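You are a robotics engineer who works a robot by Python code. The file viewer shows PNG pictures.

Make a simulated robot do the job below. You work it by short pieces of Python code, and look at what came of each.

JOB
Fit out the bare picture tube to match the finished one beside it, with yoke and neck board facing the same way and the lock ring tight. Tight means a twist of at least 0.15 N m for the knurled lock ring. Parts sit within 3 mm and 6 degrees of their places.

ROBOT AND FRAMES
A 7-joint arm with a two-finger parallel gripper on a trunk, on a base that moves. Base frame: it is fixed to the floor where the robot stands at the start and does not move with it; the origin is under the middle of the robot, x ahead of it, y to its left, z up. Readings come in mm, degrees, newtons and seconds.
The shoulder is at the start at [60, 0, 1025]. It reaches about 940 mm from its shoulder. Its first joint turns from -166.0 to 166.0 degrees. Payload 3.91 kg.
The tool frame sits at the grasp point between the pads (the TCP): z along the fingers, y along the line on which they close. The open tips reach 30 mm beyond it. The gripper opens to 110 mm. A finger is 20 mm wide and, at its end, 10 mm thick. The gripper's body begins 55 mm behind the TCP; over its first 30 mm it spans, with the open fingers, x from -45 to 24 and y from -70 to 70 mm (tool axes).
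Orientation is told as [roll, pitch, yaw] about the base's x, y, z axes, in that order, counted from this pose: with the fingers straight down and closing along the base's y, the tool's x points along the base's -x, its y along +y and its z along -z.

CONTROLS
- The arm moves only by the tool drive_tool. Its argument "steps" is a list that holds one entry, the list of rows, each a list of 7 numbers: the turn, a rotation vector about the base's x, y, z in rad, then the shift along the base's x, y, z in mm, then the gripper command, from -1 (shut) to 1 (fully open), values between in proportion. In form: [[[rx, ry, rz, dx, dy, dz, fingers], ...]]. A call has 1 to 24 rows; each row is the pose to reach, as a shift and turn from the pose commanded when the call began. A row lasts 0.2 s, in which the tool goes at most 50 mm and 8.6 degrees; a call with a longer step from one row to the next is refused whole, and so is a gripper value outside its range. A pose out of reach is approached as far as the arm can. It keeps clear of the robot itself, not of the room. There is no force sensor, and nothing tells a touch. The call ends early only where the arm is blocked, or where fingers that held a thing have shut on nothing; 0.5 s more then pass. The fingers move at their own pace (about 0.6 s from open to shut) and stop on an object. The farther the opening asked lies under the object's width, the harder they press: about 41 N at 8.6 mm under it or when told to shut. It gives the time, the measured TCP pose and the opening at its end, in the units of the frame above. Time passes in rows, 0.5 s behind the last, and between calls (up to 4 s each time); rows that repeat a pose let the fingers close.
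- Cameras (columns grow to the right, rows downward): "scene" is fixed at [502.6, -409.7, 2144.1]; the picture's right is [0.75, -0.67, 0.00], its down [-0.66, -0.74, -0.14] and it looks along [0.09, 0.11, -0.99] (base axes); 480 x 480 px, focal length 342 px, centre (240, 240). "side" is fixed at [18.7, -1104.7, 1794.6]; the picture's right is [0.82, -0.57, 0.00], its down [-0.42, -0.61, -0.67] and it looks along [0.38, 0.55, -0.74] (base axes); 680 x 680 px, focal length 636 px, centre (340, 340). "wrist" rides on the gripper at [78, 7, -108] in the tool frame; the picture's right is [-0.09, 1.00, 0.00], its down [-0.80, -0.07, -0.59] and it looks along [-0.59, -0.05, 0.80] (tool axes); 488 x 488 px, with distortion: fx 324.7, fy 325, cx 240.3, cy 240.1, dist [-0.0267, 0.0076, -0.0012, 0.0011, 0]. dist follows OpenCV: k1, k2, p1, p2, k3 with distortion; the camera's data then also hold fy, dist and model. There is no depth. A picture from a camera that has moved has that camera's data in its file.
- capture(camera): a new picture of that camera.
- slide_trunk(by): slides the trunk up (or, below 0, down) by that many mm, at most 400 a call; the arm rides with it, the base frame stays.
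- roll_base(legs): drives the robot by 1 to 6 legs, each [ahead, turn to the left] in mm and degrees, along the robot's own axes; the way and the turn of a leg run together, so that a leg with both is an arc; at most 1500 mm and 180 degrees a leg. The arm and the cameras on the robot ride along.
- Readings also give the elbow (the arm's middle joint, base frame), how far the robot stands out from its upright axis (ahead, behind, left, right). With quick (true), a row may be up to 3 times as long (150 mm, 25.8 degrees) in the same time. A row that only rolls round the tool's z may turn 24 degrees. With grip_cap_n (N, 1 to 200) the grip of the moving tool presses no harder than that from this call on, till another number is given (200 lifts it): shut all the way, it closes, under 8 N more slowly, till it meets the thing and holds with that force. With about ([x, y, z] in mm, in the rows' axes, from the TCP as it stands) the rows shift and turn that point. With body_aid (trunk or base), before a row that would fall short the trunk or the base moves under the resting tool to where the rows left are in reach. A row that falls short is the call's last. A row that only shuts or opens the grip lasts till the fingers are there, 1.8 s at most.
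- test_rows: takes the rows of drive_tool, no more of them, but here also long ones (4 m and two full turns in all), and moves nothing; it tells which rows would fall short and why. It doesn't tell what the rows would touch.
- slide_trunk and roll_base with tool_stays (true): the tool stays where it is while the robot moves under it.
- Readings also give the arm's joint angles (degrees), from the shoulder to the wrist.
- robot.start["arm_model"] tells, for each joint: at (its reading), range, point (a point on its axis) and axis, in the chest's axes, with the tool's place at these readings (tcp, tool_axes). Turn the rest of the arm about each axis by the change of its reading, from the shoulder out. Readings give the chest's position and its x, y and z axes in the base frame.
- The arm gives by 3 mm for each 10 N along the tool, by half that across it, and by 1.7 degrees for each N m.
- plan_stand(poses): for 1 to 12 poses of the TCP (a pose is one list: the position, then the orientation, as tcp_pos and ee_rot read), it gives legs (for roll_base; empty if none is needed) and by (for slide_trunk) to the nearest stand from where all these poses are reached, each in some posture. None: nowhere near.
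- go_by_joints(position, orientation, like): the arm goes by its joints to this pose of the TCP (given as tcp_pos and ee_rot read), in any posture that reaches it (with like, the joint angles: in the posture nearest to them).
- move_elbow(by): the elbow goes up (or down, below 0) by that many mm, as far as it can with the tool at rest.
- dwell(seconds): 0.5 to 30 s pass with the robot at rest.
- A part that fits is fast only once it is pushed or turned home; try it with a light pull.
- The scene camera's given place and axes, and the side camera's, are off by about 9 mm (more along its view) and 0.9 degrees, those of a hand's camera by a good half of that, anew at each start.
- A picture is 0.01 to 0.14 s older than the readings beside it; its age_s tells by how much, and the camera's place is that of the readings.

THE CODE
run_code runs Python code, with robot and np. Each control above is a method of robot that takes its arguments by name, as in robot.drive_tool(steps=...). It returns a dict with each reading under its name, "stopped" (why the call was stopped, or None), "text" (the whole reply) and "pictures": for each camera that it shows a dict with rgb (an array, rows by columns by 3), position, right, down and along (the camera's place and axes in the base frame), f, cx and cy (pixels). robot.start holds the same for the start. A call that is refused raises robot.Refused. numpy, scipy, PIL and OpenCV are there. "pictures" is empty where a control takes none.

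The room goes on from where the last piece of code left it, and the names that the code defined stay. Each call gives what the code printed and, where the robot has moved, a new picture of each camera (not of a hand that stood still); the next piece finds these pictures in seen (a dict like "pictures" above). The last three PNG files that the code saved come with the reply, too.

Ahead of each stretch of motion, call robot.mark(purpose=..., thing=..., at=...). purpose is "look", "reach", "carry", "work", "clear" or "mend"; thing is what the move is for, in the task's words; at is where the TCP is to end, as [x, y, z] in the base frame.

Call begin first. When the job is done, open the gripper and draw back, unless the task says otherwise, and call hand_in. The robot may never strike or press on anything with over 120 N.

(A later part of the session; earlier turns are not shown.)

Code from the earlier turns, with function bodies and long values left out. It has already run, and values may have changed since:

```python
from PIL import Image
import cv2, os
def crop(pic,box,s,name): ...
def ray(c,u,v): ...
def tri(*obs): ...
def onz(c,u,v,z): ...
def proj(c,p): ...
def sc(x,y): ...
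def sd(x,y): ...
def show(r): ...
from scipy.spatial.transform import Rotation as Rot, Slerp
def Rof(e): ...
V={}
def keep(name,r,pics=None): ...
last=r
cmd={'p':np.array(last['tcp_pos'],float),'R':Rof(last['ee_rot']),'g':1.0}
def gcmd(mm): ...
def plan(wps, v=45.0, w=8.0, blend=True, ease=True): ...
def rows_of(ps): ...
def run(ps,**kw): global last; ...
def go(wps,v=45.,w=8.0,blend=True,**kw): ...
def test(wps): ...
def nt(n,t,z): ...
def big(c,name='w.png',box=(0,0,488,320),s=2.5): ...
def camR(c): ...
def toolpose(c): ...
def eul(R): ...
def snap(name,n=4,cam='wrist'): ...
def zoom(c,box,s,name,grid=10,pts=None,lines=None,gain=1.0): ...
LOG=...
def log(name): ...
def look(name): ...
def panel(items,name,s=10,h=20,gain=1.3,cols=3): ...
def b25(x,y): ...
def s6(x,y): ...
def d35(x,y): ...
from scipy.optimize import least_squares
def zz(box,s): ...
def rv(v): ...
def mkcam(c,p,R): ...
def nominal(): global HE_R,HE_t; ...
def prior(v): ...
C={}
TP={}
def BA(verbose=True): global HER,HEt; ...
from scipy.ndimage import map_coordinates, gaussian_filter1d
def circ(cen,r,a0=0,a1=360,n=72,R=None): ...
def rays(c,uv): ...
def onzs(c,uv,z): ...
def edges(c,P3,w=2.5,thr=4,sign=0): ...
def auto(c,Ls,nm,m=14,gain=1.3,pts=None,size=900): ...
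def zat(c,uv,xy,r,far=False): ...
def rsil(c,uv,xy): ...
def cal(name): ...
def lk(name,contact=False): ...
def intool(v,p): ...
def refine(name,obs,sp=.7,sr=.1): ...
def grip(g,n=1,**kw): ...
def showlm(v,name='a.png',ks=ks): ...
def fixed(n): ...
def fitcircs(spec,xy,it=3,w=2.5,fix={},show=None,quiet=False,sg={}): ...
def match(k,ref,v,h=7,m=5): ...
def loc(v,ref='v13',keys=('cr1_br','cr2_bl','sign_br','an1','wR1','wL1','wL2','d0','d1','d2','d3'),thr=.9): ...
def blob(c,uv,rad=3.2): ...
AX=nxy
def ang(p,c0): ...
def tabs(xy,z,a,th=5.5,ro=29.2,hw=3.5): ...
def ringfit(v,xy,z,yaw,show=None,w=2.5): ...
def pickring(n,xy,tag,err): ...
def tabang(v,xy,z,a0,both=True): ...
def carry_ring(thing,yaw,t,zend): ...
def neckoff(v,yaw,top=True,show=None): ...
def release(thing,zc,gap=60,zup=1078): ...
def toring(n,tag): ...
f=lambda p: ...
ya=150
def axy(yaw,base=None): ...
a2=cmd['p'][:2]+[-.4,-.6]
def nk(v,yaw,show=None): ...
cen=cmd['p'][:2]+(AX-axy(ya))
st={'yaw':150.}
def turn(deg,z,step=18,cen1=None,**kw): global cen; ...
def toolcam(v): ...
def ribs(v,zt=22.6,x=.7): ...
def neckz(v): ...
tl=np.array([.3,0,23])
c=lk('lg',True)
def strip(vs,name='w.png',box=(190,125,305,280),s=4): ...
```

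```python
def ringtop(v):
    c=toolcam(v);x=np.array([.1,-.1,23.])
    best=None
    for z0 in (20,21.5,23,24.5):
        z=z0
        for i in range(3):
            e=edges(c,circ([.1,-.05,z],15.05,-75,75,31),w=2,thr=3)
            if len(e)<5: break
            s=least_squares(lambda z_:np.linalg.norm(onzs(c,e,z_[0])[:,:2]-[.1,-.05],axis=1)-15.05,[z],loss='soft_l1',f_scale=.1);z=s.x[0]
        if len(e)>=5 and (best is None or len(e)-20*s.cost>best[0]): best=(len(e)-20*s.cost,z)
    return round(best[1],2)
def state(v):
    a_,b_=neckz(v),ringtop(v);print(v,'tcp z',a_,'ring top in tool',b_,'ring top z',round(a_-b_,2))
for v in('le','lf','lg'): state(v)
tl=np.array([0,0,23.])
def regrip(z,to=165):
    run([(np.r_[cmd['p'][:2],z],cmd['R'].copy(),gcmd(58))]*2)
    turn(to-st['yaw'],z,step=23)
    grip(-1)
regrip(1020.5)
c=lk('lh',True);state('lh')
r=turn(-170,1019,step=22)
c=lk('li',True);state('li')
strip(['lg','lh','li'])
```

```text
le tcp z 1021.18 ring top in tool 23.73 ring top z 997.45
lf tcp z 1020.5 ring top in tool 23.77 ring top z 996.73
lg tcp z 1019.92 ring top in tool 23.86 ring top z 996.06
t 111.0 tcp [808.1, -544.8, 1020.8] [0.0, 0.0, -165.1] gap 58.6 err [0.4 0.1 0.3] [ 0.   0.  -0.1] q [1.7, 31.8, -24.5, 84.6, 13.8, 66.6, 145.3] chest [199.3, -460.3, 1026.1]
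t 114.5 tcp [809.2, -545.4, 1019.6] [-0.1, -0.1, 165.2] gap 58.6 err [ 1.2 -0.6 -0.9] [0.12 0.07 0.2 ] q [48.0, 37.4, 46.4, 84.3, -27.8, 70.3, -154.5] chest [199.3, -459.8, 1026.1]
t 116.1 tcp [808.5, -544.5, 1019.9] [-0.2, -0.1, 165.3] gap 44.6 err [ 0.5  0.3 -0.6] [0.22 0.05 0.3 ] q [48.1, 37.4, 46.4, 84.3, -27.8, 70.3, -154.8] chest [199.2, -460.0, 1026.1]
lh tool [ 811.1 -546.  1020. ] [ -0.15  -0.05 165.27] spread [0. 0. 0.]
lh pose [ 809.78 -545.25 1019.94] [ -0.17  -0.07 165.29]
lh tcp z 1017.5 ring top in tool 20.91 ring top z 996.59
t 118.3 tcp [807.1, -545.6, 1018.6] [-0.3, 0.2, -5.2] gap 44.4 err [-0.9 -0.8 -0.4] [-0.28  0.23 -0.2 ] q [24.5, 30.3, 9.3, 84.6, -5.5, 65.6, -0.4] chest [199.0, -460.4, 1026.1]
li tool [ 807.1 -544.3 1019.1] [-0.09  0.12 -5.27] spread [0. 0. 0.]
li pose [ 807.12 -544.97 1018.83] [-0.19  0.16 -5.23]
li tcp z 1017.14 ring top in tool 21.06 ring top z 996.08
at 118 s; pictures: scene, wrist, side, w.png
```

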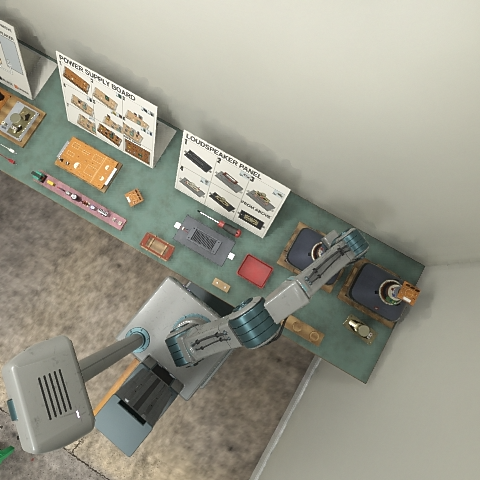

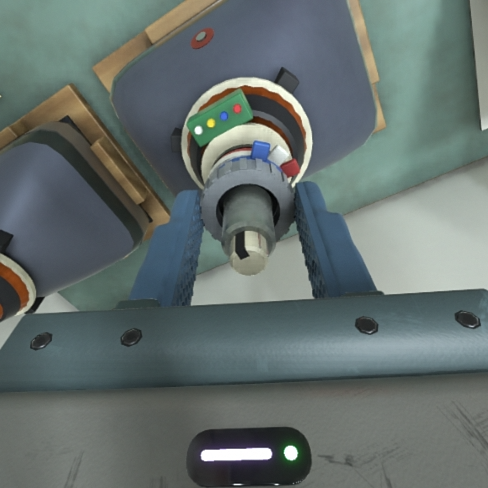

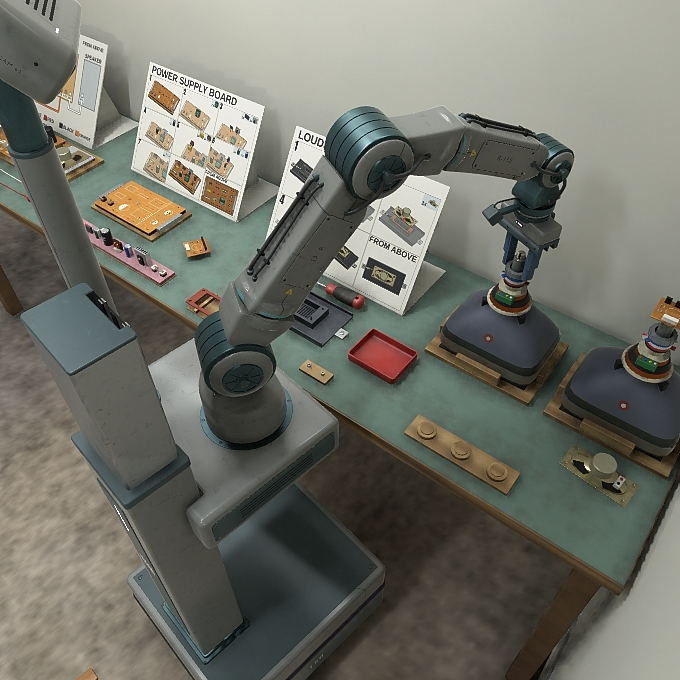

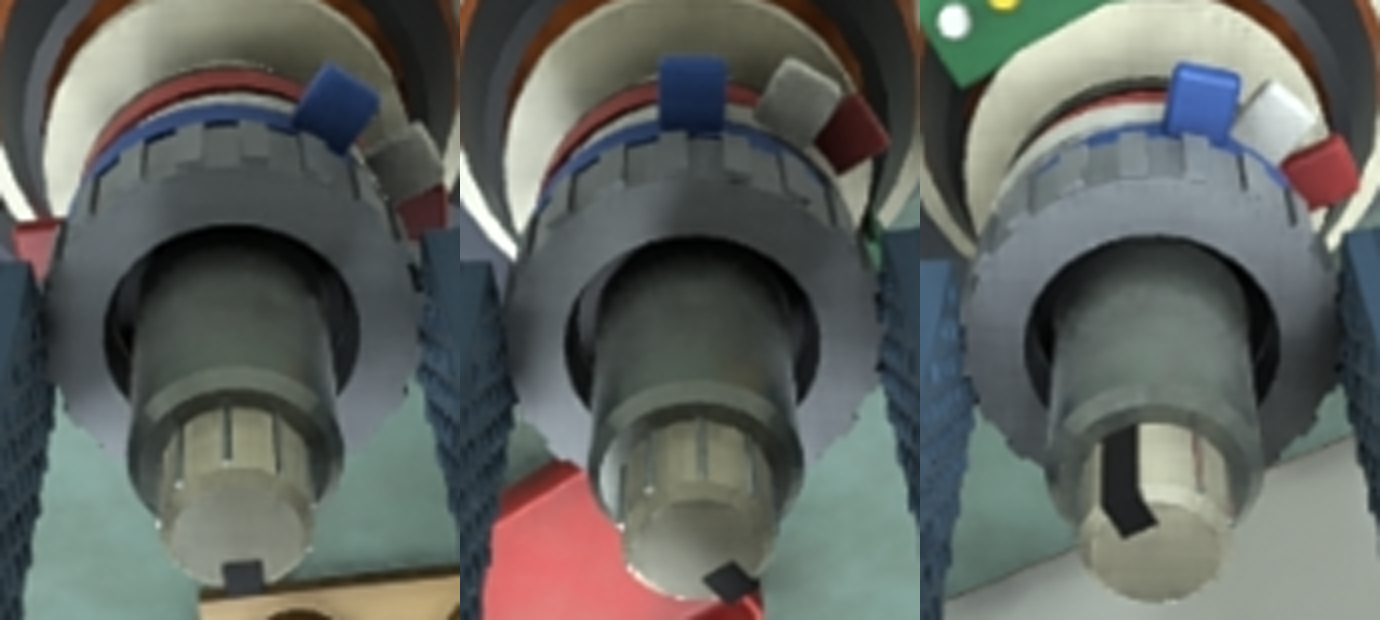

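```python
def state(v,show=None):
    # joint fit: tube axis offset and TCP height from the neck shoulder and the yoke's disc and rim; then the ring's top
    c=toolcam(v);x=np.array([0,0,TP[v][0][2],996.]);yaw=eul(TP[v][1])[2]
    x[:2]=intool(v,[*AX,1000])[:2]*.5
    items=[(1019.6,11.3,-55,55),(1021,9.7,-55,55),(None,15.05,-80,80)]
    for i in range(4):
        E=[edges(c,circ([x[0],x[1],x[2]-(z if z else x[3])],r_,a0,a1,25),w=2.2 if z else 3,thr=2) for z,r_,a0,a1 in items]
        def res(x): return np.concatenate([(np.linalg.norm(onzs(c,e,x[2]-(it[0] if it[0] else x[3]))[:,:2]-x[:2],axis=1)-it[1])/.1 for e,it in zip(E,items) if len(e)]+[[(x[2]-TP[v][0][2])/.05]])
        x=least_squares(res,x,loss='soft_l1').x
    a_=np.arange(-54,54,.5);pr=0
    for dz in(3,5,7,9):
        uv=proj(c,np.stack([x[0]+22.1*np.cos(np.radians(a_)),x[1]+22.1*np.sin(np.radians(a_)),0*a_+x[2]-x[3]+dz],1));pr=pr+map_coordinates(c['rgb'].mean(2),[uv[:,1],uv[:,0]],order=1)
    print(v,'axis in tool',x[:2].round(2),'tcp z',x[2].round(2),'ring top',x[3].round(2));return x
r=turn(-175,1017.8,step=22)
c=lk('lj',True)
for v in('le','lf','lg','lh','li','lj'): state(v)
strip(['lh','li','lj'])
```

```text
t 120.2 tcp [808.3, -545.5, 1018.0] [-0.1, 0.2, 179.9] gap 44.4 err [ 0.3 -0.7  0.2] [ 0.1 -0.2 -0.1] q [-0.7, 32.5, -28.2, 84.7, 16.0, 66.7, 158.6] chest [199.5, -460.5, 1026.1]
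lj tool [ 810.9 -544.9 1018.8] [  0.14   0.13 179.89] spread [0. 0. 0.]
lj pose [ 809.59 -545.2  1018.41] [  0.02   0.17 179.9 ]
le axis in tool [ 0.08 -0.04] tcp z 1021.17 ring top 997.39
lf axis in tool [-0.09 -0.06] tcp z 1020.75 ring top 996.57
lg axis in tool [ 0.19 -0.  ] tcp z 1019.76 ring top 996.09
lh axis in tool [-1.47 -0.08] tcp z 1019.92 ring top 995.73
li axis in tool [-1.02 -0.14] tcp z 1018.83 ring top 995.4
lj axis in tool [-1.2   0.03] tcp z 1018.39 ring top 994.57
at 120 s; pictures: scene, wrist, side, w.png
```

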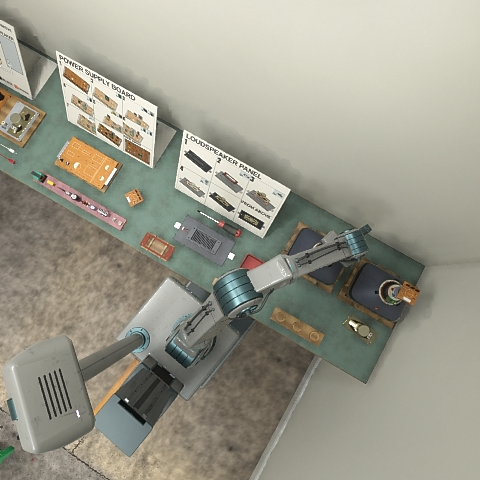

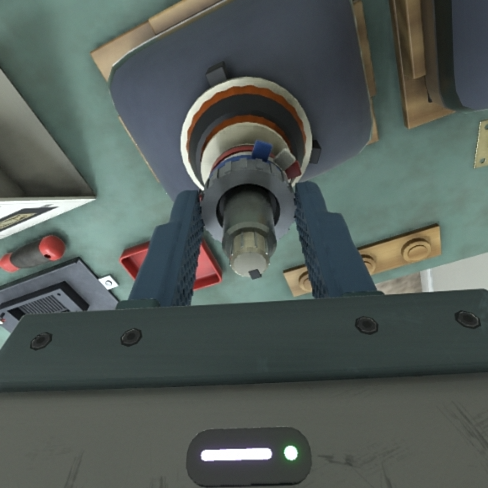

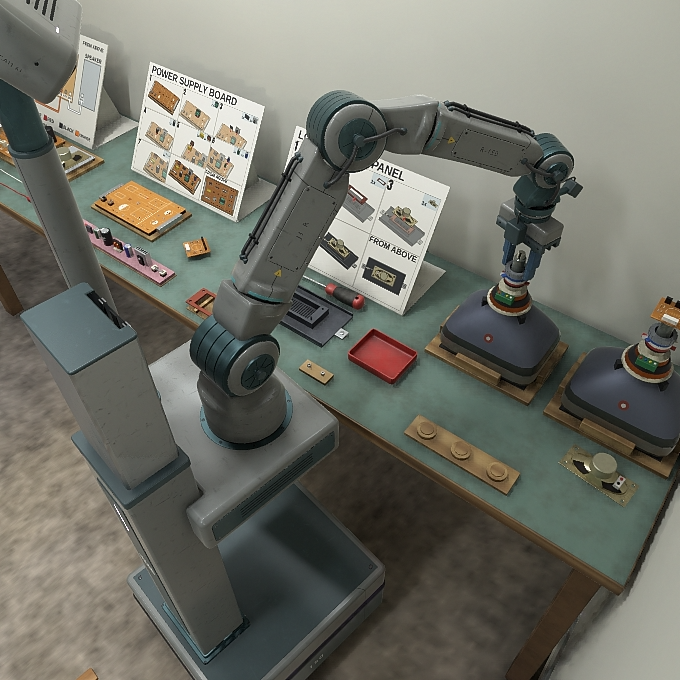

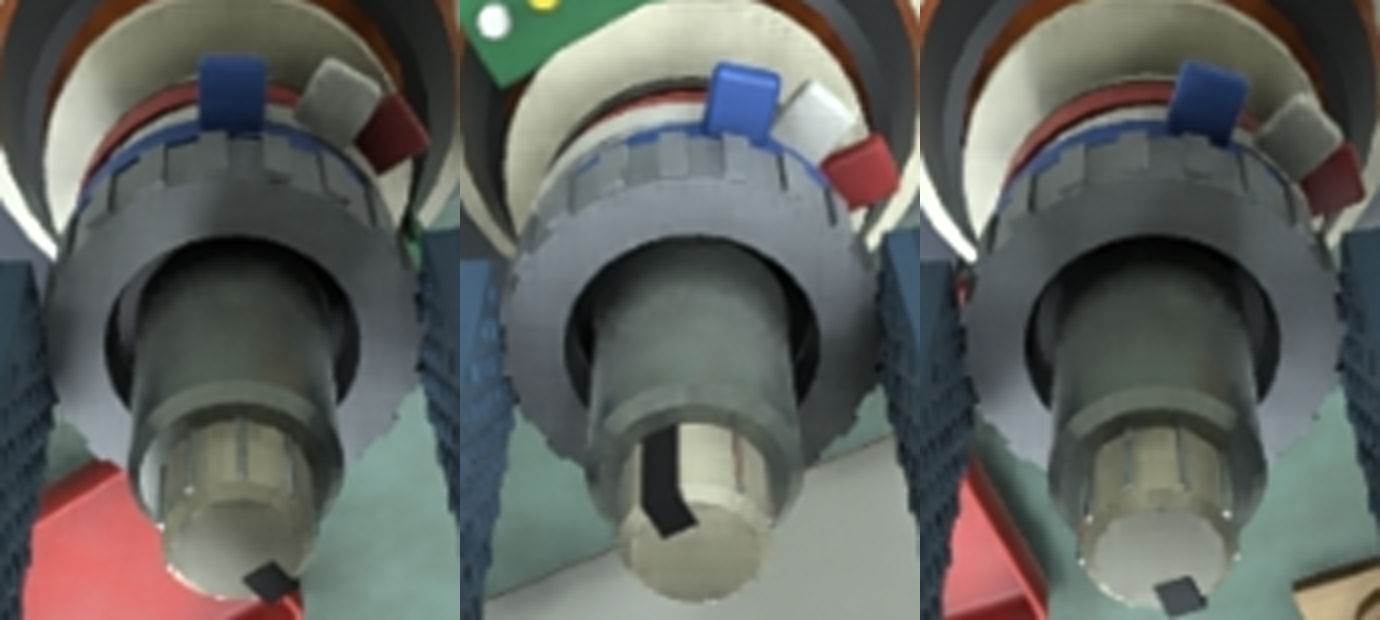

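```python
cen=AX+[-.6,0]
regrip(1018.6)
c=lk('lk',True);x=state('lk');tl=np.array([x[0],0,23.]);cen=cmd['p'][:2]+(AX-axy(st['yaw']))
def lag(v): return np.degrees(Rot.from_matrix(TP[v][1]@cmd['R'].T).as_rotvec())[2].round(2)
names=['lk']
for i in range(7):
    r=turn(-48,cmd['p'][2]-.2,step=16)
    v='lm%d'%i;c=lk(v,True);state(v);names.append(v);print('LAG',lag(v))
    if r['stopped'] or lag(v)>.4: break
strip((['lk']+names)[-3:])
```

```text
t 121.0 tcp [807.5, -545.7, 1018.1] [-0.1, 0.3, 179.8] gap 58.6 err [-0.5 -0.9 -0.5] [ 0.1 -0.3 -0.2] q [-0.7, 32.5, -28.1, 84.7, 16.1, 66.6, 158.8] chest [199.5, -460.4, 1026.1]
t 124.5 tcp [806.7, -545.4, 1016.9] [0.0, 0.0, 165.4] gap 58.6 err [-0.7 -0.6 -1.7] [0.  0.  0.4] q [47.8, 37.0, 45.9, 84.7, -27.4, 69.8, -154.9] chest [199.5, -460.4, 1025.6]
t 126.2 tcp [806.8, -544.9, 1018.3] [0.0, 0.0, 164.9] gap 44.7 err [-0.6 -0.1 -0.3] [ 0.   0.  -0.1] q [47.8, 37.0, 45.7, 84.7, -27.4, 69.8, -154.6] chest [199.5, -460.5, 1025.6]
lk tool [ 810.4 -545.9 1017.9] [  0.03  -0.03 164.86] spread [0. 0. 0.]
lk pose [ 808.6  -545.4  1018.12] [  0.01  -0.01 164.88]
lk axis in tool [-0.48 -0.06] tcp z 1018.11 ring top 994.39
t 127.2 tcp [806.8, -544.9, 1018.1] [0.0, -0.1, 116.8] gap 44.7 err [-0.4  0.3 -0.3] [ 0.09  0.05 -0.2 ] q [41.3, 33.8, 34.6, 84.8, -19.9, 67.6, -111.9] chest [199.6, -461.3, 1025.3]
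lm0 tool [ 809.7 -545.5 1016.6] [  0.     0.07 116.74] spread [0. 0. 0.]
lm0 pose [ 808.25 -545.18 1017.36] [  0.    -0.02 116.77]
lm0 axis in tool [-0.12 -0.04] tcp z 1017.35 ring top 994.39
LAG -0.23
t 128.2 tcp [806.9, -544.9, 1017.9] [0.0, -0.3, 68.6] gap 44.7 err [ 0.1  0.3 -0.3] [ 0.28 -0.11 -0.4 ] q [34.4, 31.7, 23.6, 84.8, -13.0, 66.2, -68.7] chest [199.7, -461.6, 1025.3]
lm1 tool [ 808.5 -545.5 1017.6] [-0.02 -0.21 68.55] spread [0. 0. 0.]
lm1 pose [ 807.69 -545.21 1017.75] [-0.01 -0.26 68.58]
lm1 axis in tool [-0.64 -0.05] tcp z 1017.73 ring top 993.8
LAG -0.42
t 129.1 tcp [807.8, -545.2, 1016.9] [0.2, -0.4, 20.8] gap 44.7 err [ 1.3 -0.3 -1.1] [ 0.33 -0.3  -0.2 ] q [28.3, 30.5, 14.5, 85.0, -7.7, 65.2, -24.7] chest [199.6, -461.7, 1025.4]
lm2 tool [ 809.1 -544.8 1017.4] [ 0.14 -0.4  20.77] spread [0. 0. 0.]
lm2 pose [ 808.47 -544.99 1017.16] [ 0.17 -0.4  20.79]
lm2 axis in tool [-0.53  0.01] tcp z 1017.15 ring top 993.51
LAG -0.21
t 130.3 tcp [807.7, -545.2, 1016.8] [0.1, -0.3, -27.2] gap 44.7 err [ 1.2 -0.7 -1. ] [-0.05 -0.31 -0.2 ] q [20.8, 29.9, 3.6, 85.1, -2.0, 64.7, 19.1] chest [199.5, -461.8, 1025.4]
lm3 tool [ 808.3 -544.  1016.8] [  0.09  -0.26 -27.24] spread [0. 0. 0.]
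lm3 pose [ 807.98 -544.61 1016.82] [  0.09  -0.28 -27.22]
lm3 axis in tool [-0.41  0.02] tcp z 1016.82 ring top 993.44
LAG -0.22
t 131.3 tcp [807.6, -545.3, 1016.6] [0.4, -0.2, -75.1] gap 44.7 err [ 0.8 -1.  -1. ] [-0.09 -0.44 -0.1 ] q [13.4, 30.0, -7.0, 85.2, 3.7, 64.7, 62.7] chest [199.5, -461.8, 1025.4]
lm4 tool [ 809.2 -543.6 1017.3] [  0.32  -0.2  -75.2 ] spread [0. 0. 0.]
lm4 pose [ 808.4  -544.47 1016.97] [  0.36  -0.2  -75.15]
lm4 axis in tool [-0.61  0.11] tcp z 1016.97 ring top 993.22
LAG -0.15
t 132.4 tcp [807.5, -545.2, 1016.4] [0.2, 0.0, -123.2] gap 44.7 err [ 0.3 -0.9 -1. ] [-0.11 -0.17 -0.2 ] q [7.4, 30.6, -15.8, 85.2, 8.7, 65.1, 107.1] chest [198.9, -460.9, 1024.2]
lm5 tool [ 810.8 -544.2 1015.9] [   0.38    0.11 -123.24] spread [0. 0. 0.]
lm5 pose [ 809.15 -544.68 1016.16] [   0.29    0.05 -123.22]
lm5 axis in tool [-0.04  0.15] tcp z 1016.17 ring top 993.6
LAG -0.22
t 133.6 tcp [806.9, -544.7, 1015.3] [-0.2, 0.2, -171.1] gap 44.7 err [-0.5 -0.1 -1.9] [ 0.23 -0.17 -0.1 ] q [0.4, 32.2, -26.5, 85.0, 15.3, 66.2, 150.2] chest [198.7, -460.8, 1024.2]
lm6 tool [ 810.1 -545.1 1016. ] [  -0.08    0.23 -171.23] spread [0. 0. 0.]
lm6 pose [ 808.51 -544.9  1015.66] [  -0.14    0.21 -171.17]
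lm6 axis in tool [ 0.24 -0.05] tcp z 1015.66 ring top 993.71
LAG -0.17
at 134 s; pictures: scene, wrist, side, w.png
```

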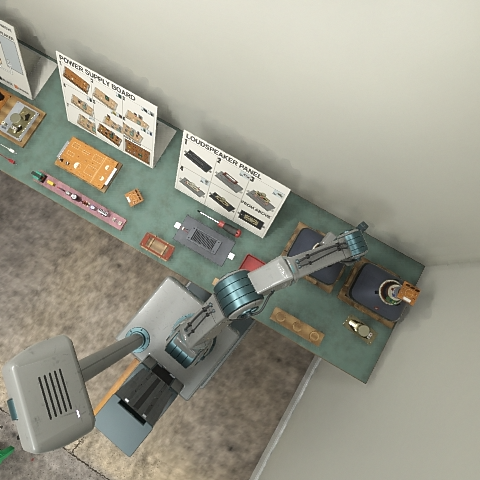

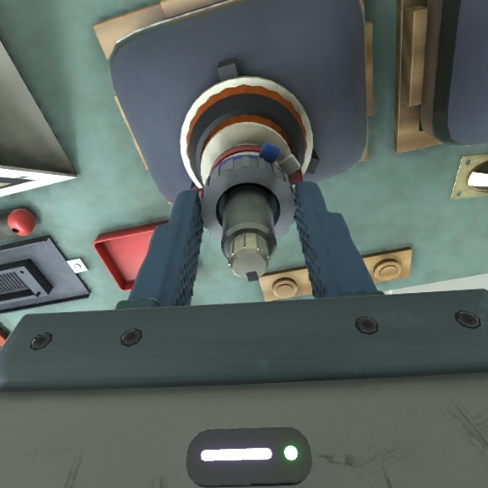

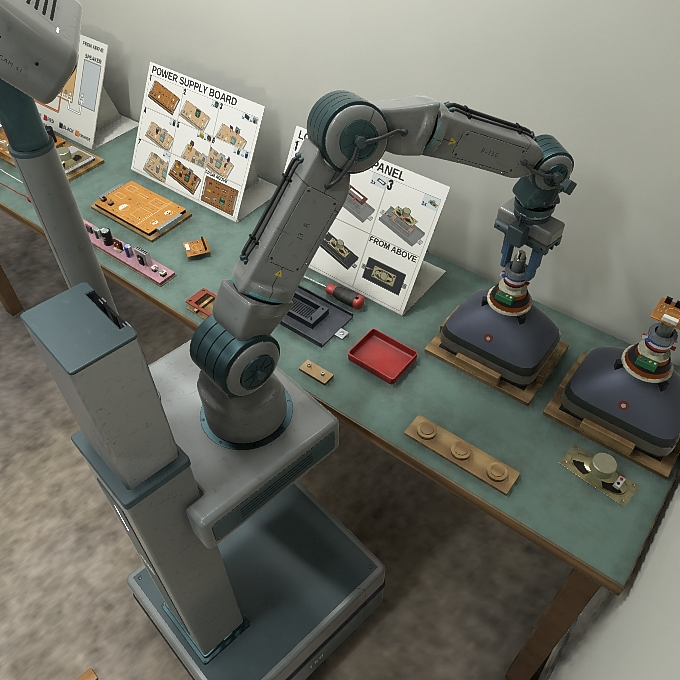

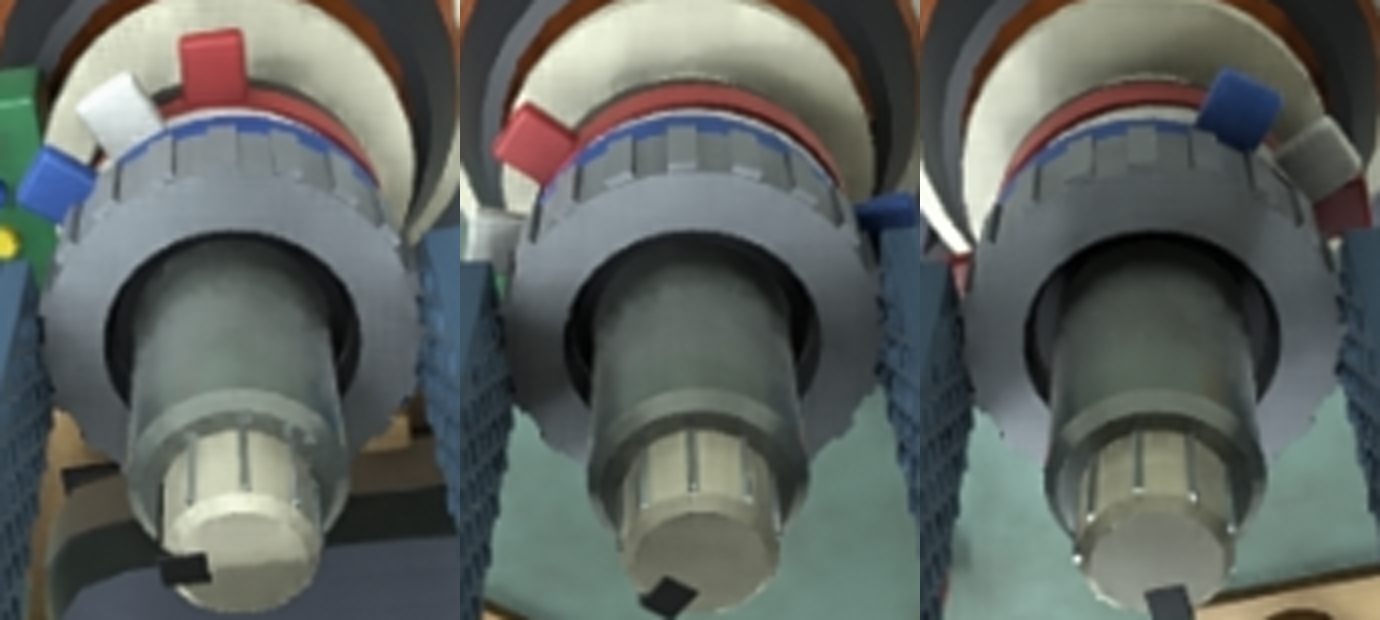

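```python
def unwrap(v):
    x=state(v);c=toolcam(v);a_=np.radians(np.arange(-70,70,.125));rows=[]
    for dz in np.arange(12,0,-.25): rows.append(np.stack([x[0]+22.3*np.cos(a_),x[1]+22.3*np.sin(a_),0*a_+x[2]-x[3]+dz],1))
    for r_ in np.arange(22.3,19,-.125): rows.append(np.stack([x[0]+r_*np.cos(a_),x[1]+r_*np.sin(a_),0*a_+x[2]-x[3]],1))
    uv=np.array([proj(c,q) for q in rows]).astype(np.float32);im=cv2.remap(c['rgb'],uv[...,0],uv[...,1],cv2.INTER_CUBIC)
    im=np.clip((im.astype(float)-40)*2,0,255).astype(np.uint8).copy();cv2.putText(im,'%s %.0f'%(v,eul(TP[v][1])[2]),(5,68),0,.5,(255,255,0),1);im[-8:,560]=(255,0,0)
    return im
Image.fromarray(np.vstack([unwrap(v) for v in ['le','lf','lg','lh','li','lj']+names])).save('a.png')
```

```text
le axis in tool [ 0.08 -0.04] tcp z 1021.17 ring top 997.39
lf axis in tool [-0.09 -0.06] tcp z 1020.75 ring top 996.57
lg axis in tool [ 0.19 -0.  ] tcp z 1019.76 ring top 996.09
lh axis in tool [-1.47 -0.08] tcp z 1019.92 ring top 995.73
li axis in tool [-1.02 -0.14] tcp z 1018.83 ring top 995.4
lj axis in tool [-1.2   0.03] tcp z 1018.39 ring top 994.57
lk axis in tool [-0.48 -0.06] tcp z 1018.11 ring top 994.39
lm0 axis in tool [-0.12 -0.04] tcp z 1017.35 ring top 994.39
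lm1 axis in tool [-0.64 -0.05] tcp z 1017.73 ring top 993.8
lm2 axis in tool [-0.53  0.01] tcp z 1017.15 ring top 993.51
lm3 axis in tool [-0.41  0.02] tcp z 1016.82 ring top 993.44
lm4 axis in tool [-0.61  0.11] tcp z 1016.97 ring top 993.22
lm5 axis in tool [-0.04  0.15] tcp z 1016.17 ring top 993.6
lm6 axis in tool [ 0.24 -0.05] tcp z 1015.66 ring top 993.71
at 134 s; pictures: a.png
```

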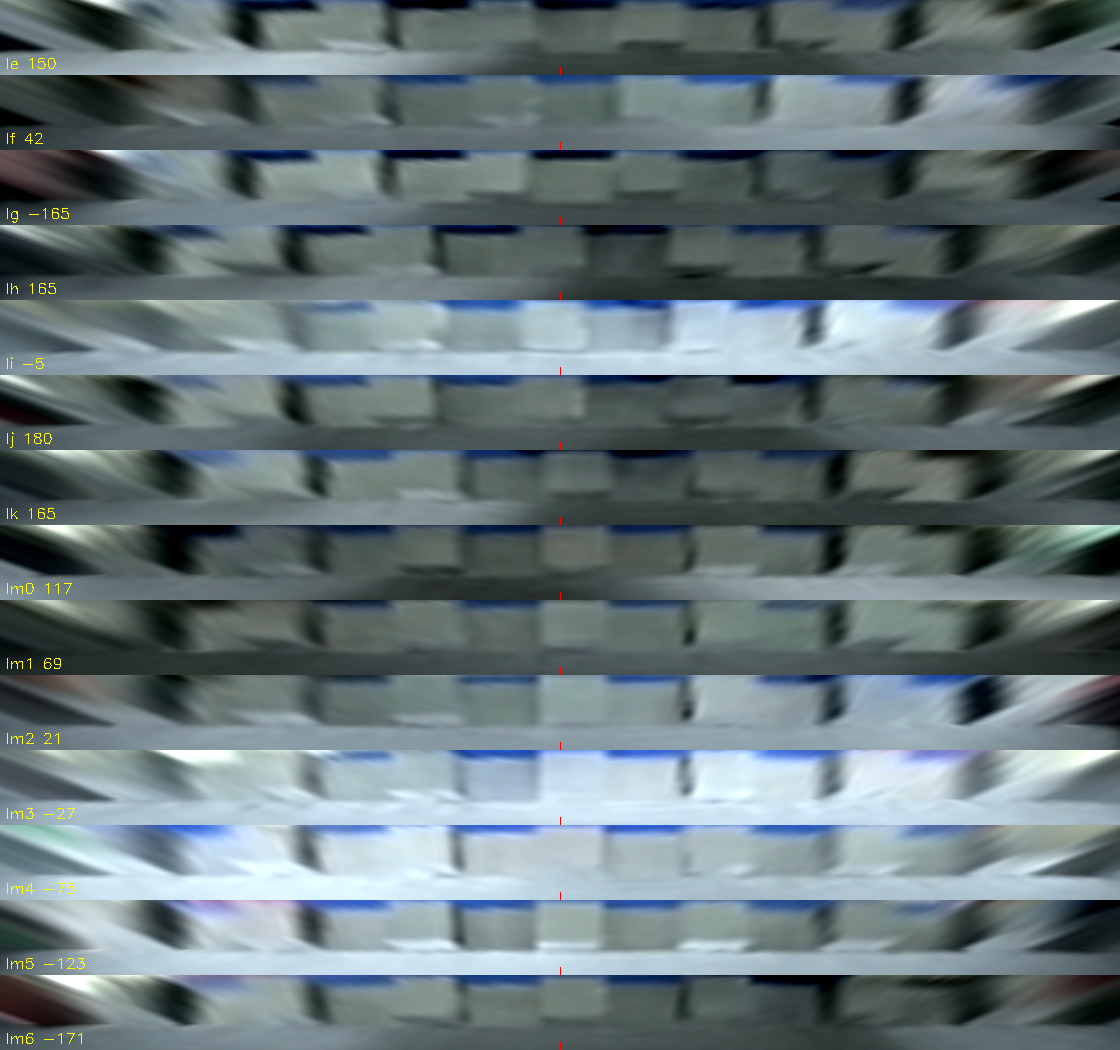

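```python
def zfix(v,x0):
    c=toolcam(v);out=[]
    for z0,r_,a0,a1 in [(1019.6,11.3,-50,50),(1021,9.7,-50,50),(1031.7,6.9,120,240),(948.7,27,-40,40),(993.8,15.05,-75,75)]:
        z=TP[v][0][2]-z0
        for i in range(3):
            e=edges(c,circ([x0,0,z],r_,a0,a1,25),w=2.2,thr=2)
            if len(e)<4: z=np.nan;break
            z=least_squares(lambda z_:np.linalg.norm(onzs(c,e,z_[0])[:,:2]-[x0,0],axis=1)-r_,[z],loss='soft_l1',f_scale=.1).x[0]
        out.append(z+z0)
    return np.round(out,2)
for vs,x0 in((['le','lf','lg'],.05),(['lh','li','lj'],-1.2),(names,-.4)):
    for v in vs:
        z=zfix(v,x0);print(v,round(eul(TP[v][1])[2]),z,'ring top',(993.8+z[0]-z[4]).round(2),'read',LOG[v]['p'][2],V[v]['tp'][2].round(1))
d=fixed('side');zoom(d,(485,235,555,325),11,'a.png',gain=1.3)
strip(['lg','lj','lm6'],box=(195,130,300,215),s=5)
```

```text
le 150 [1021.26 1021.16 1021.83 1026.16 1017.66] ring top 997.4 read 1021.5 1020.9
lf 42 [1020.58 1020.46 1021.17 1020.84 1017.66] ring top 996.72 read 1020.7 1020.8
lg -165 [1019.98 1019.94 1019.8  1024.36 1017.75] ring top 996.03 read 1020.2 1019.3
lh 165 [1019.53 1019.44 1019.27 1025.01 1017.43] ring top 995.9 read 1019.9 1020.0
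li -5 [1019.15 1019.04 1019.5  1017.86 1017.6 ] ring top 995.35 read 1018.6 1019.1
lj 180 [1018.44 1018.35 1018.43 1023.25 1017.65] ring top 994.59 read 1018.0 1018.8
lk 165 [1018.01 1017.93 1018.42 1023.31 1017.33] ring top 994.48 read 1018.3 1017.9
lm0 117 [1017.83 1017.74 1018.09 1022.92 1017.37] ring top 994.26 read 1018.1 1016.6
lm1 69 [1017.42 1017.31 1017.25 1018.27 1017.23] ring top 993.99 read 1017.9 1017.6
lm2 21 [1017.03 1016.9  1017.5  1017.74 1017.18] ring top 993.65 read 1016.9 1017.4
lm3 -27 [1016.85 1016.76 1016.87 1021.05 1017.14] ring top 993.51 read 1016.8 1016.8
lm4 -75 [1016.68 1016.65 1016.83 1021.34 1017.09] ring top 993.39 read 1016.6 1017.3
lm5 -123 [1016.78 1016.67 1017.29 1020.94 1017.13] ring top 993.45 read 1016.4 1015.9
lm6 -171 [1016.69 1016.58 1015.98 1021.   1017.09] ring top 993.4 read 1015.3 1016.0
at 134 s; pictures: a.png, w.png
```

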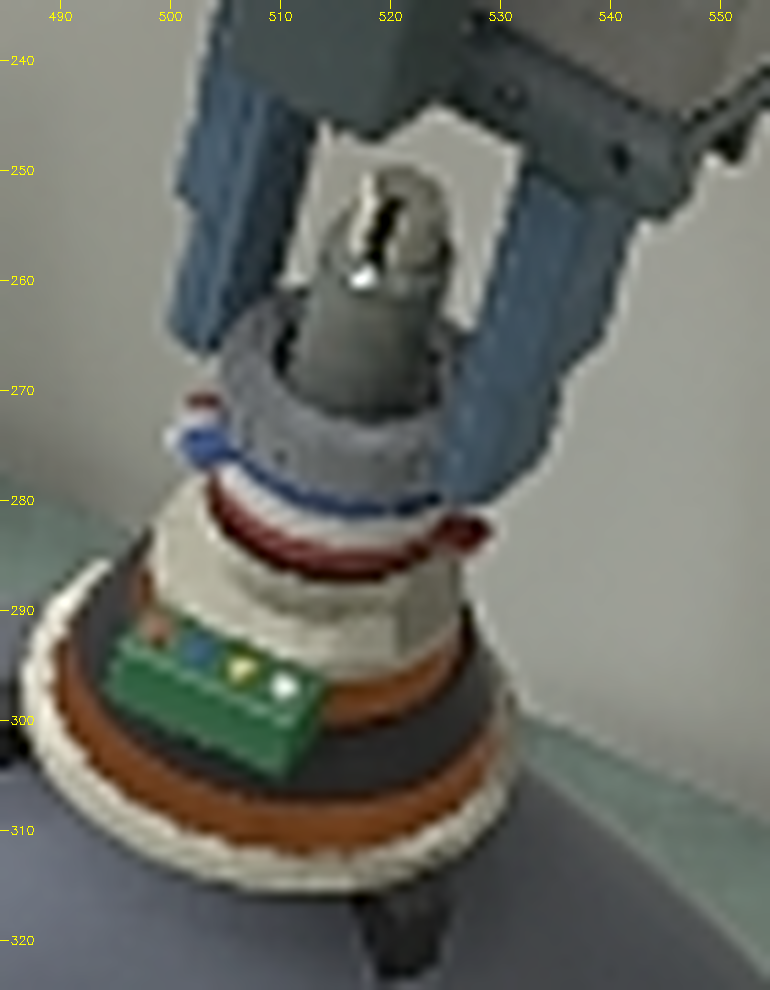

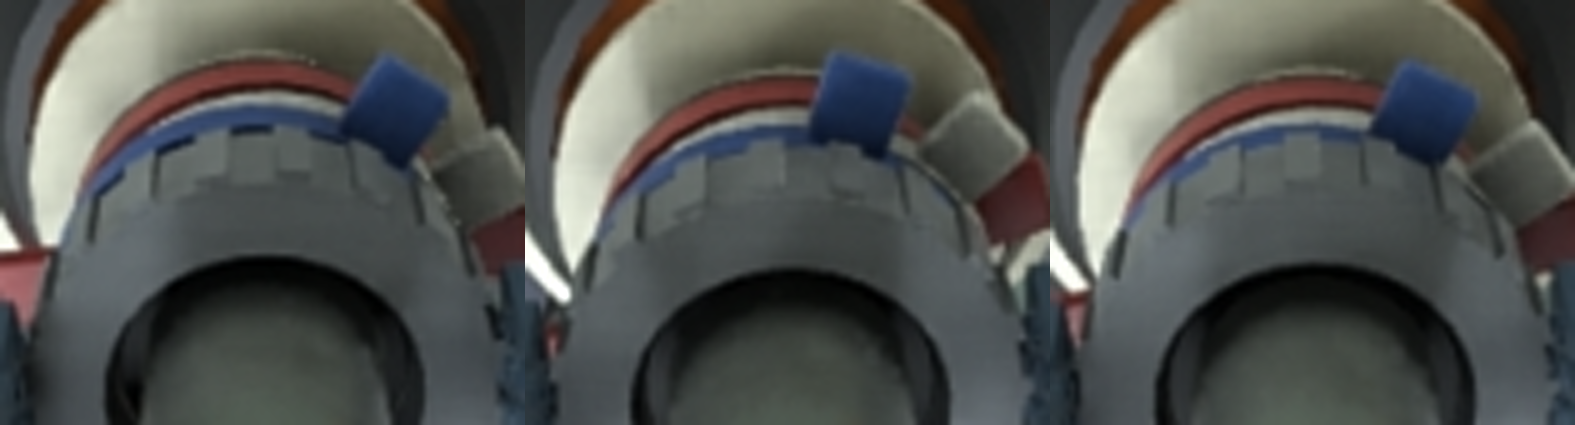

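```python
import io,contextlib
def ribphase(v):
    with contextlib.redirect_stdout(io.StringIO()): im=unwrap(v).astype(float)
    b=(im[1:6,:,2]-im[1:6,:,0]).mean(0)-0*im[1:6].mean((0,2));g=im[1:6,:,0].mean(0)-im[14:24,:,0].mean(0)
    a_=np.arange(-70,70,.125);w=np.exp(-(a_/28)**2);g=g-(g*w).sum()/w.sum()
    return round(float(np.degrees(np.angle((w*g*np.exp(1j*np.radians(a_)*20)).sum()))/20),1)
print([ribphase(v) for v in names])
tl=np.array([0,0,23.]);cen=AX+[-.5,0]
regrip(1017.4,to=95)
c=lk('ln',True);x=state('ln');p0=ribphase('ln');print('phase',p0)
names2=['ln']
for i in range(6):
    r=turn(-45,cmd['p'][2]-.15,step=12)
    v='lo%d'%i;c=lk(v,True);state(v);names2.append(v);ph=ribphase(v);print('LAG',lag(v),'phase',ph)
    if r['stopped'] or lag(v)>.25 or abs((ph-p0+9)%18-9)>2: break
Image.fromarray(np.vstack([unwrap(v) for v in names2])).save('a.png')
strip(names2[-3:])
```

```text
[2.2, 2.0, 1.6, 1.3, 1.5, 1.2, 1.3, 1.5]
t 134.3 tcp [807.0, -544.8, 1015.9] [-0.1, 0.2, -171.1] gap 58.6 err [-0.4 -0.2 -1.5] [ 0.13 -0.18 -0.1 ] q [0.3, 32.2, -26.6, 85.2, 15.2, 66.0, 150.3] chest [198.6, -460.7, 1024.1]
t 137.2 tcp [807.4, -544.5, 1016.6] [-0.1, -0.1, 95.1] gap 58.6 err [-0.1  0.3 -0.8] [ 0.11 -0.09  0.1 ] q [39.1, 33.2, 31.2, 84.8, -17.9, 67.0, -91.7] chest [199.3, -460.2, 1024.3]
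t 138.8 tcp [806.9, -544.7, 1016.3] [0.0, 0.0, 95.1] gap 44.2 err [-0.6  0.1 -1.1] [0.  0.  0.1] q [39.1, 33.2, 31.1, 84.8, -17.8, 67.0, -91.7] chest [199.3, -460.4, 1024.3]
ln tool [ 808.4 -545.9 1015.8] [-0.07  0.01 95.16] spread [0. 0. 0.]
ln pose [ 807.67 -545.32 1016.05] [-0.03  0.01 95.13]
ln axis in tool [0.48 0.03] tcp z 1016.04 ring top 993.26
phase -2.5
t 140.0 tcp [807.3, -544.8, 1016.1] [-0.1, 0.0, 49.8] gap 44.2 err [-0.2  0.  -1.1] [-0.06 -0.08 -0.2 ] q [32.3, 31.4, 20.7, 84.8, -11.7, 65.8, -50.9] chest [199.4, -460.3, 1024.2]
lo0 tool [ 808.8 -545.3 1015.9] [-0.05 -0.01 49.95] spread [0. 0. 0.]
lo0 pose [ 808.06 -545.03 1016.01] [-0.07 -0.01 49.87]
lo0 axis in tool [ 0.38 -0.06] tcp z 1016.01 ring top 993.07
LAG -0.13 phase -2.4
t 141.1 tcp [807.3, -544.7, 1015.8] [0.0, -0.1, 5.3] gap 44.2 err [-0.2  0.1 -1.3] [ 0.01 -0.1   0.3 ] q [25.6, 30.5, 10.6, 84.7, -5.9, 65.3, -10.5] chest [199.3, -460.3, 1024.2]
lo1 tool [ 809.4 -544.7 1015.7] [-0.   -0.1   5.15] spread [0. 0. 0.]
lo1 pose [ 808.33 -544.71 1015.77] [-0.   -0.1   5.22]
lo1 axis in tool [ 0.43 -0.01] tcp z 1015.78 ring top 992.91
LAG 0.22 phase -1.6
t 142.2 tcp [806.9, -545.0, 1015.7] [-0.1, -0.2, -39.1] gap 45.1 err [-0.6 -0.2 -1.2] [-0.2  -0.09  0.9 ] q [18.7, 30.1, 0.7, 84.8, -0.6, 64.9, 29.9] chest [199.3, -460.2, 1024.2]
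lo2 tool [ 809.  -543.6 1015.9] [ -0.12  -0.14 -39.07] spread [0. 0. 0.]
lo2 pose [ 807.93 -544.32 1015.8 ] [ -0.11  -0.17 -39.08]
lo2 axis in tool [ 0.   -0.04] tcp z 1015.8 ring top 992.66
LAG 0.92 phase 6.6
ln axis in tool [0.48 0.03] tcp z 1016.04 ring top 993.26
lo0 axis in tool [ 0.38 -0.06] tcp z 1016.01 ring top 993.07
lo1 axis in tool [ 0.43 -0.01] tcp z 1015.78 ring top 992.91
lo2 axis in tool [ 0.   -0.04] tcp z 1015.8 ring top 992.66
at 142 s; pictures: scene, wrist, side, a.png, w.png
```

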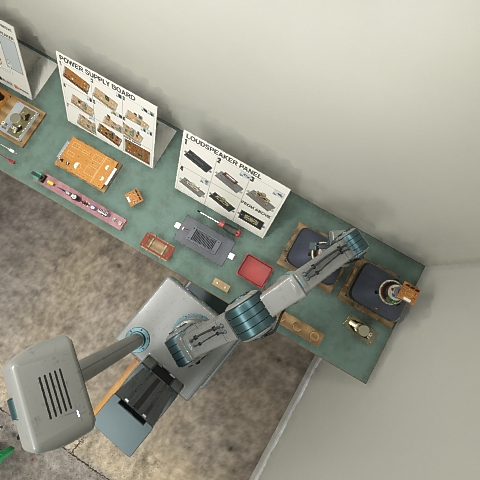

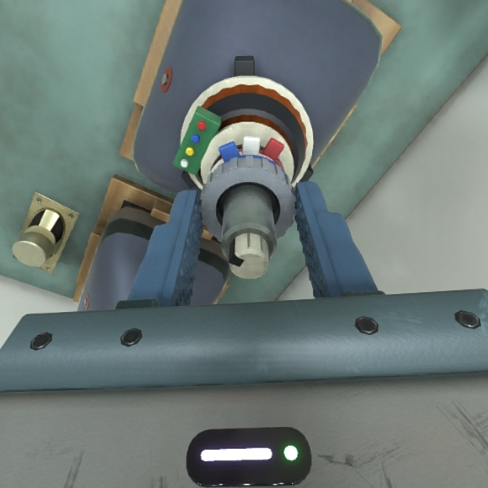

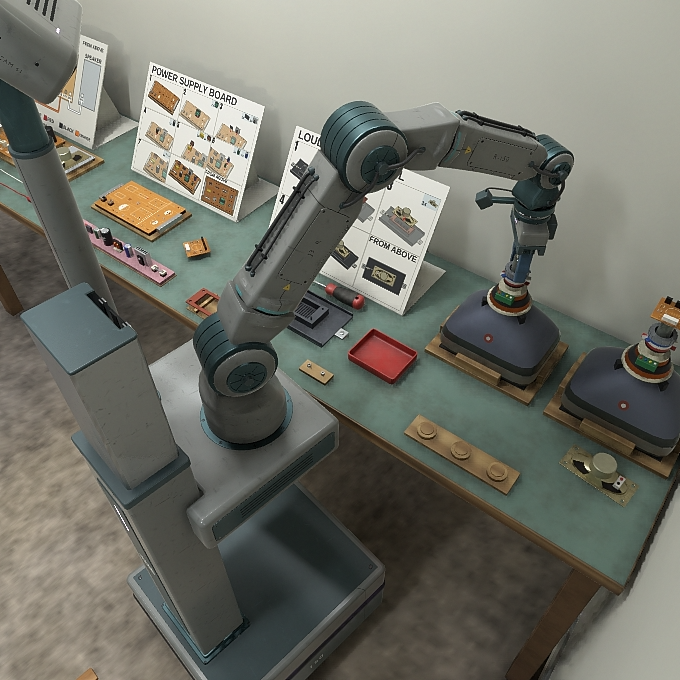

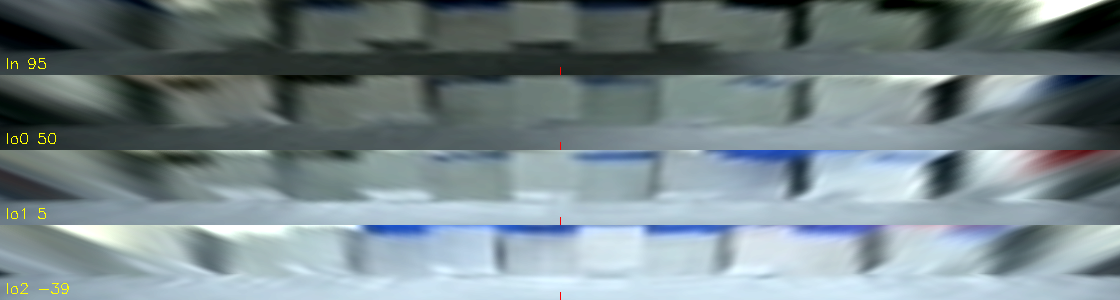

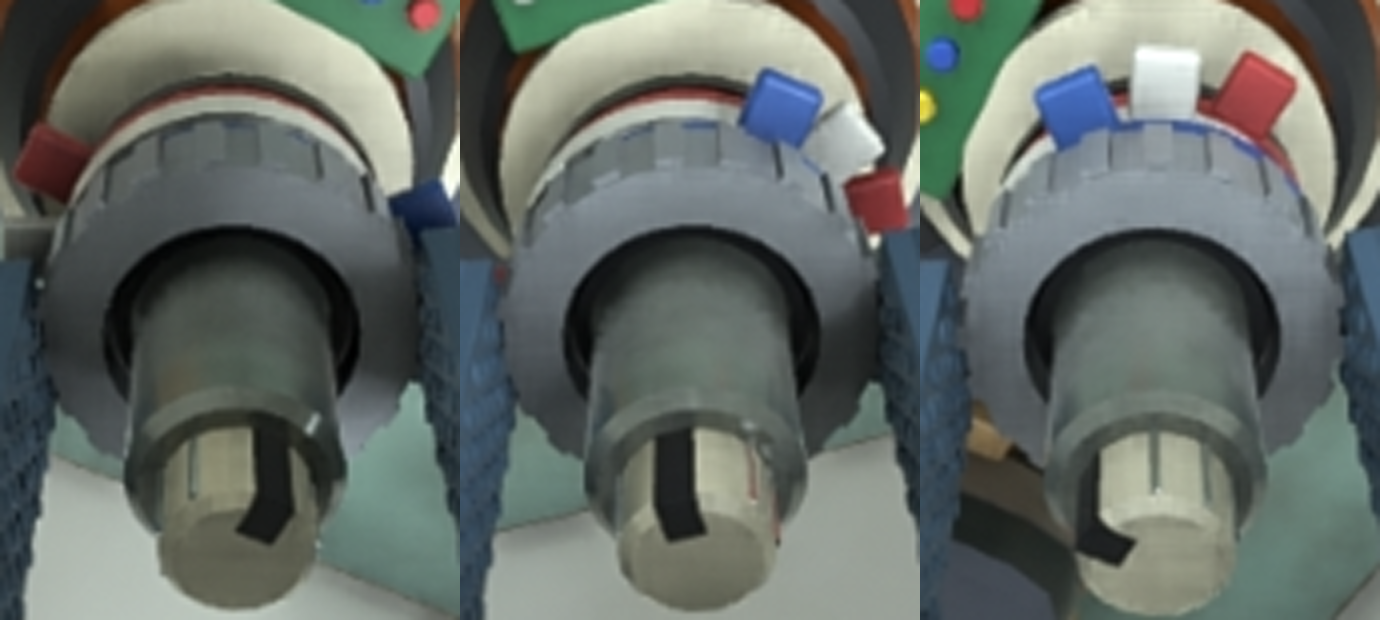

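```python
for n,z,a_ in(('blue',981,-21),('white',975.7,-48.5),('red',970.2,-73)): print(n,tabang('lo2',TP['lo2'][0][:2],z,a_,180))
fb=zz((360,188),10);c=C['v5']
cs=np.array([onz(c,*fb(*q),775.2) for q in((943,108),(857,721),(340,820),(97,287))]);bc=cs.mean(0);print(cs.round(1),bc)
d=(cs[2]+cs[3]-cs[0]-cs[1])/2;bh=np.degrees(np.arctan2(d[1],d[0]));print('heading',bh)
robot.mark(purpose='clear',thing='lock ring',at=[808,-545,1078])
xy=cmd['p'][:2].copy();R=cmd['R'].copy()
run([(np.r_[xy,1017],R,gcmd(64))]*2+[(np.r_[xy,z],R,gcmd(64)) for z in(1026,1048,1070,1080)])
c=lk('lp');big(c,'a.png',box=(170,50,330,220),s=5)
robot.mark(purpose='reach',thing='neck board',at=[*bc[:2].round(1),797])
wps=[(nt(540,-620,1085),[0,0,-36],gcmd(68)),(nt(460,-330,1010),[0,0,-27],gcmd(76)),([bc[0]+12,bc[1]-40,885],[0,0,bh],gcmd(84)),([*bc[:2],838],[0,0,bh],gcmd(84),25)]
test(wps);r=go(wps,grip_cap_n=200)
c=lk('n0');zoom(c,(160,90,330,260),6,'b.png')
```

```text
blue (-23.9, array([-0.9]))
white (-47.1, array([0.1]))
red (-74.0, array([0.]))
[[389.8 106.1 775.2]
 [403.5 162.8 775.2]
 [443.  153.2 775.2]
 [446.6  92.1 775.2]] [420.71882028 128.53653631 775.2       ]
heading -13.77733503395247
t 144.1 tcp [808.1, -542.8, 1079.1] [-0.1, -0.2, -40.1] gap 63.7 err [ 0.6  2.  -0.9] [-0.21 -0.09 -0.1 ] q [18.2, 27.5, 0.3, 78.4, -0.4, 74.0, 30.9] chest [199.4, -460.3, 1024.2]
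lp tool [ 807.9 -542.1 1078.7] [ -0.05  -0.18 -40.1 ] spread [0. 0. 0.]
lp pose [ 807.92 -542.92 1079.14] [ -0.06  -0.15 -40.08]
every row is in reach
t 148.9 tcp [421.9, 128.6, 836.3] [-0.2, -0.3, -13.7] gap 83.7 err [ 1.2  0.1 -1.7] [-0.27 -0.24  0.08] q [-51.8, 51.6, 22.6, 81.4, -22.9, 51.6, 103.4] chest [199.2, -460.1, 1024.0]
n0 tool [422.8 129.6 837. ] [ -0.14  -0.26 -13.69] spread [0. 0. 0.]
n0 pose [422.02 129.   836.91] [ -0.14  -0.22 -13.71]
at 149 s; pictures: scene, wrist, side, a.png, b.png
```

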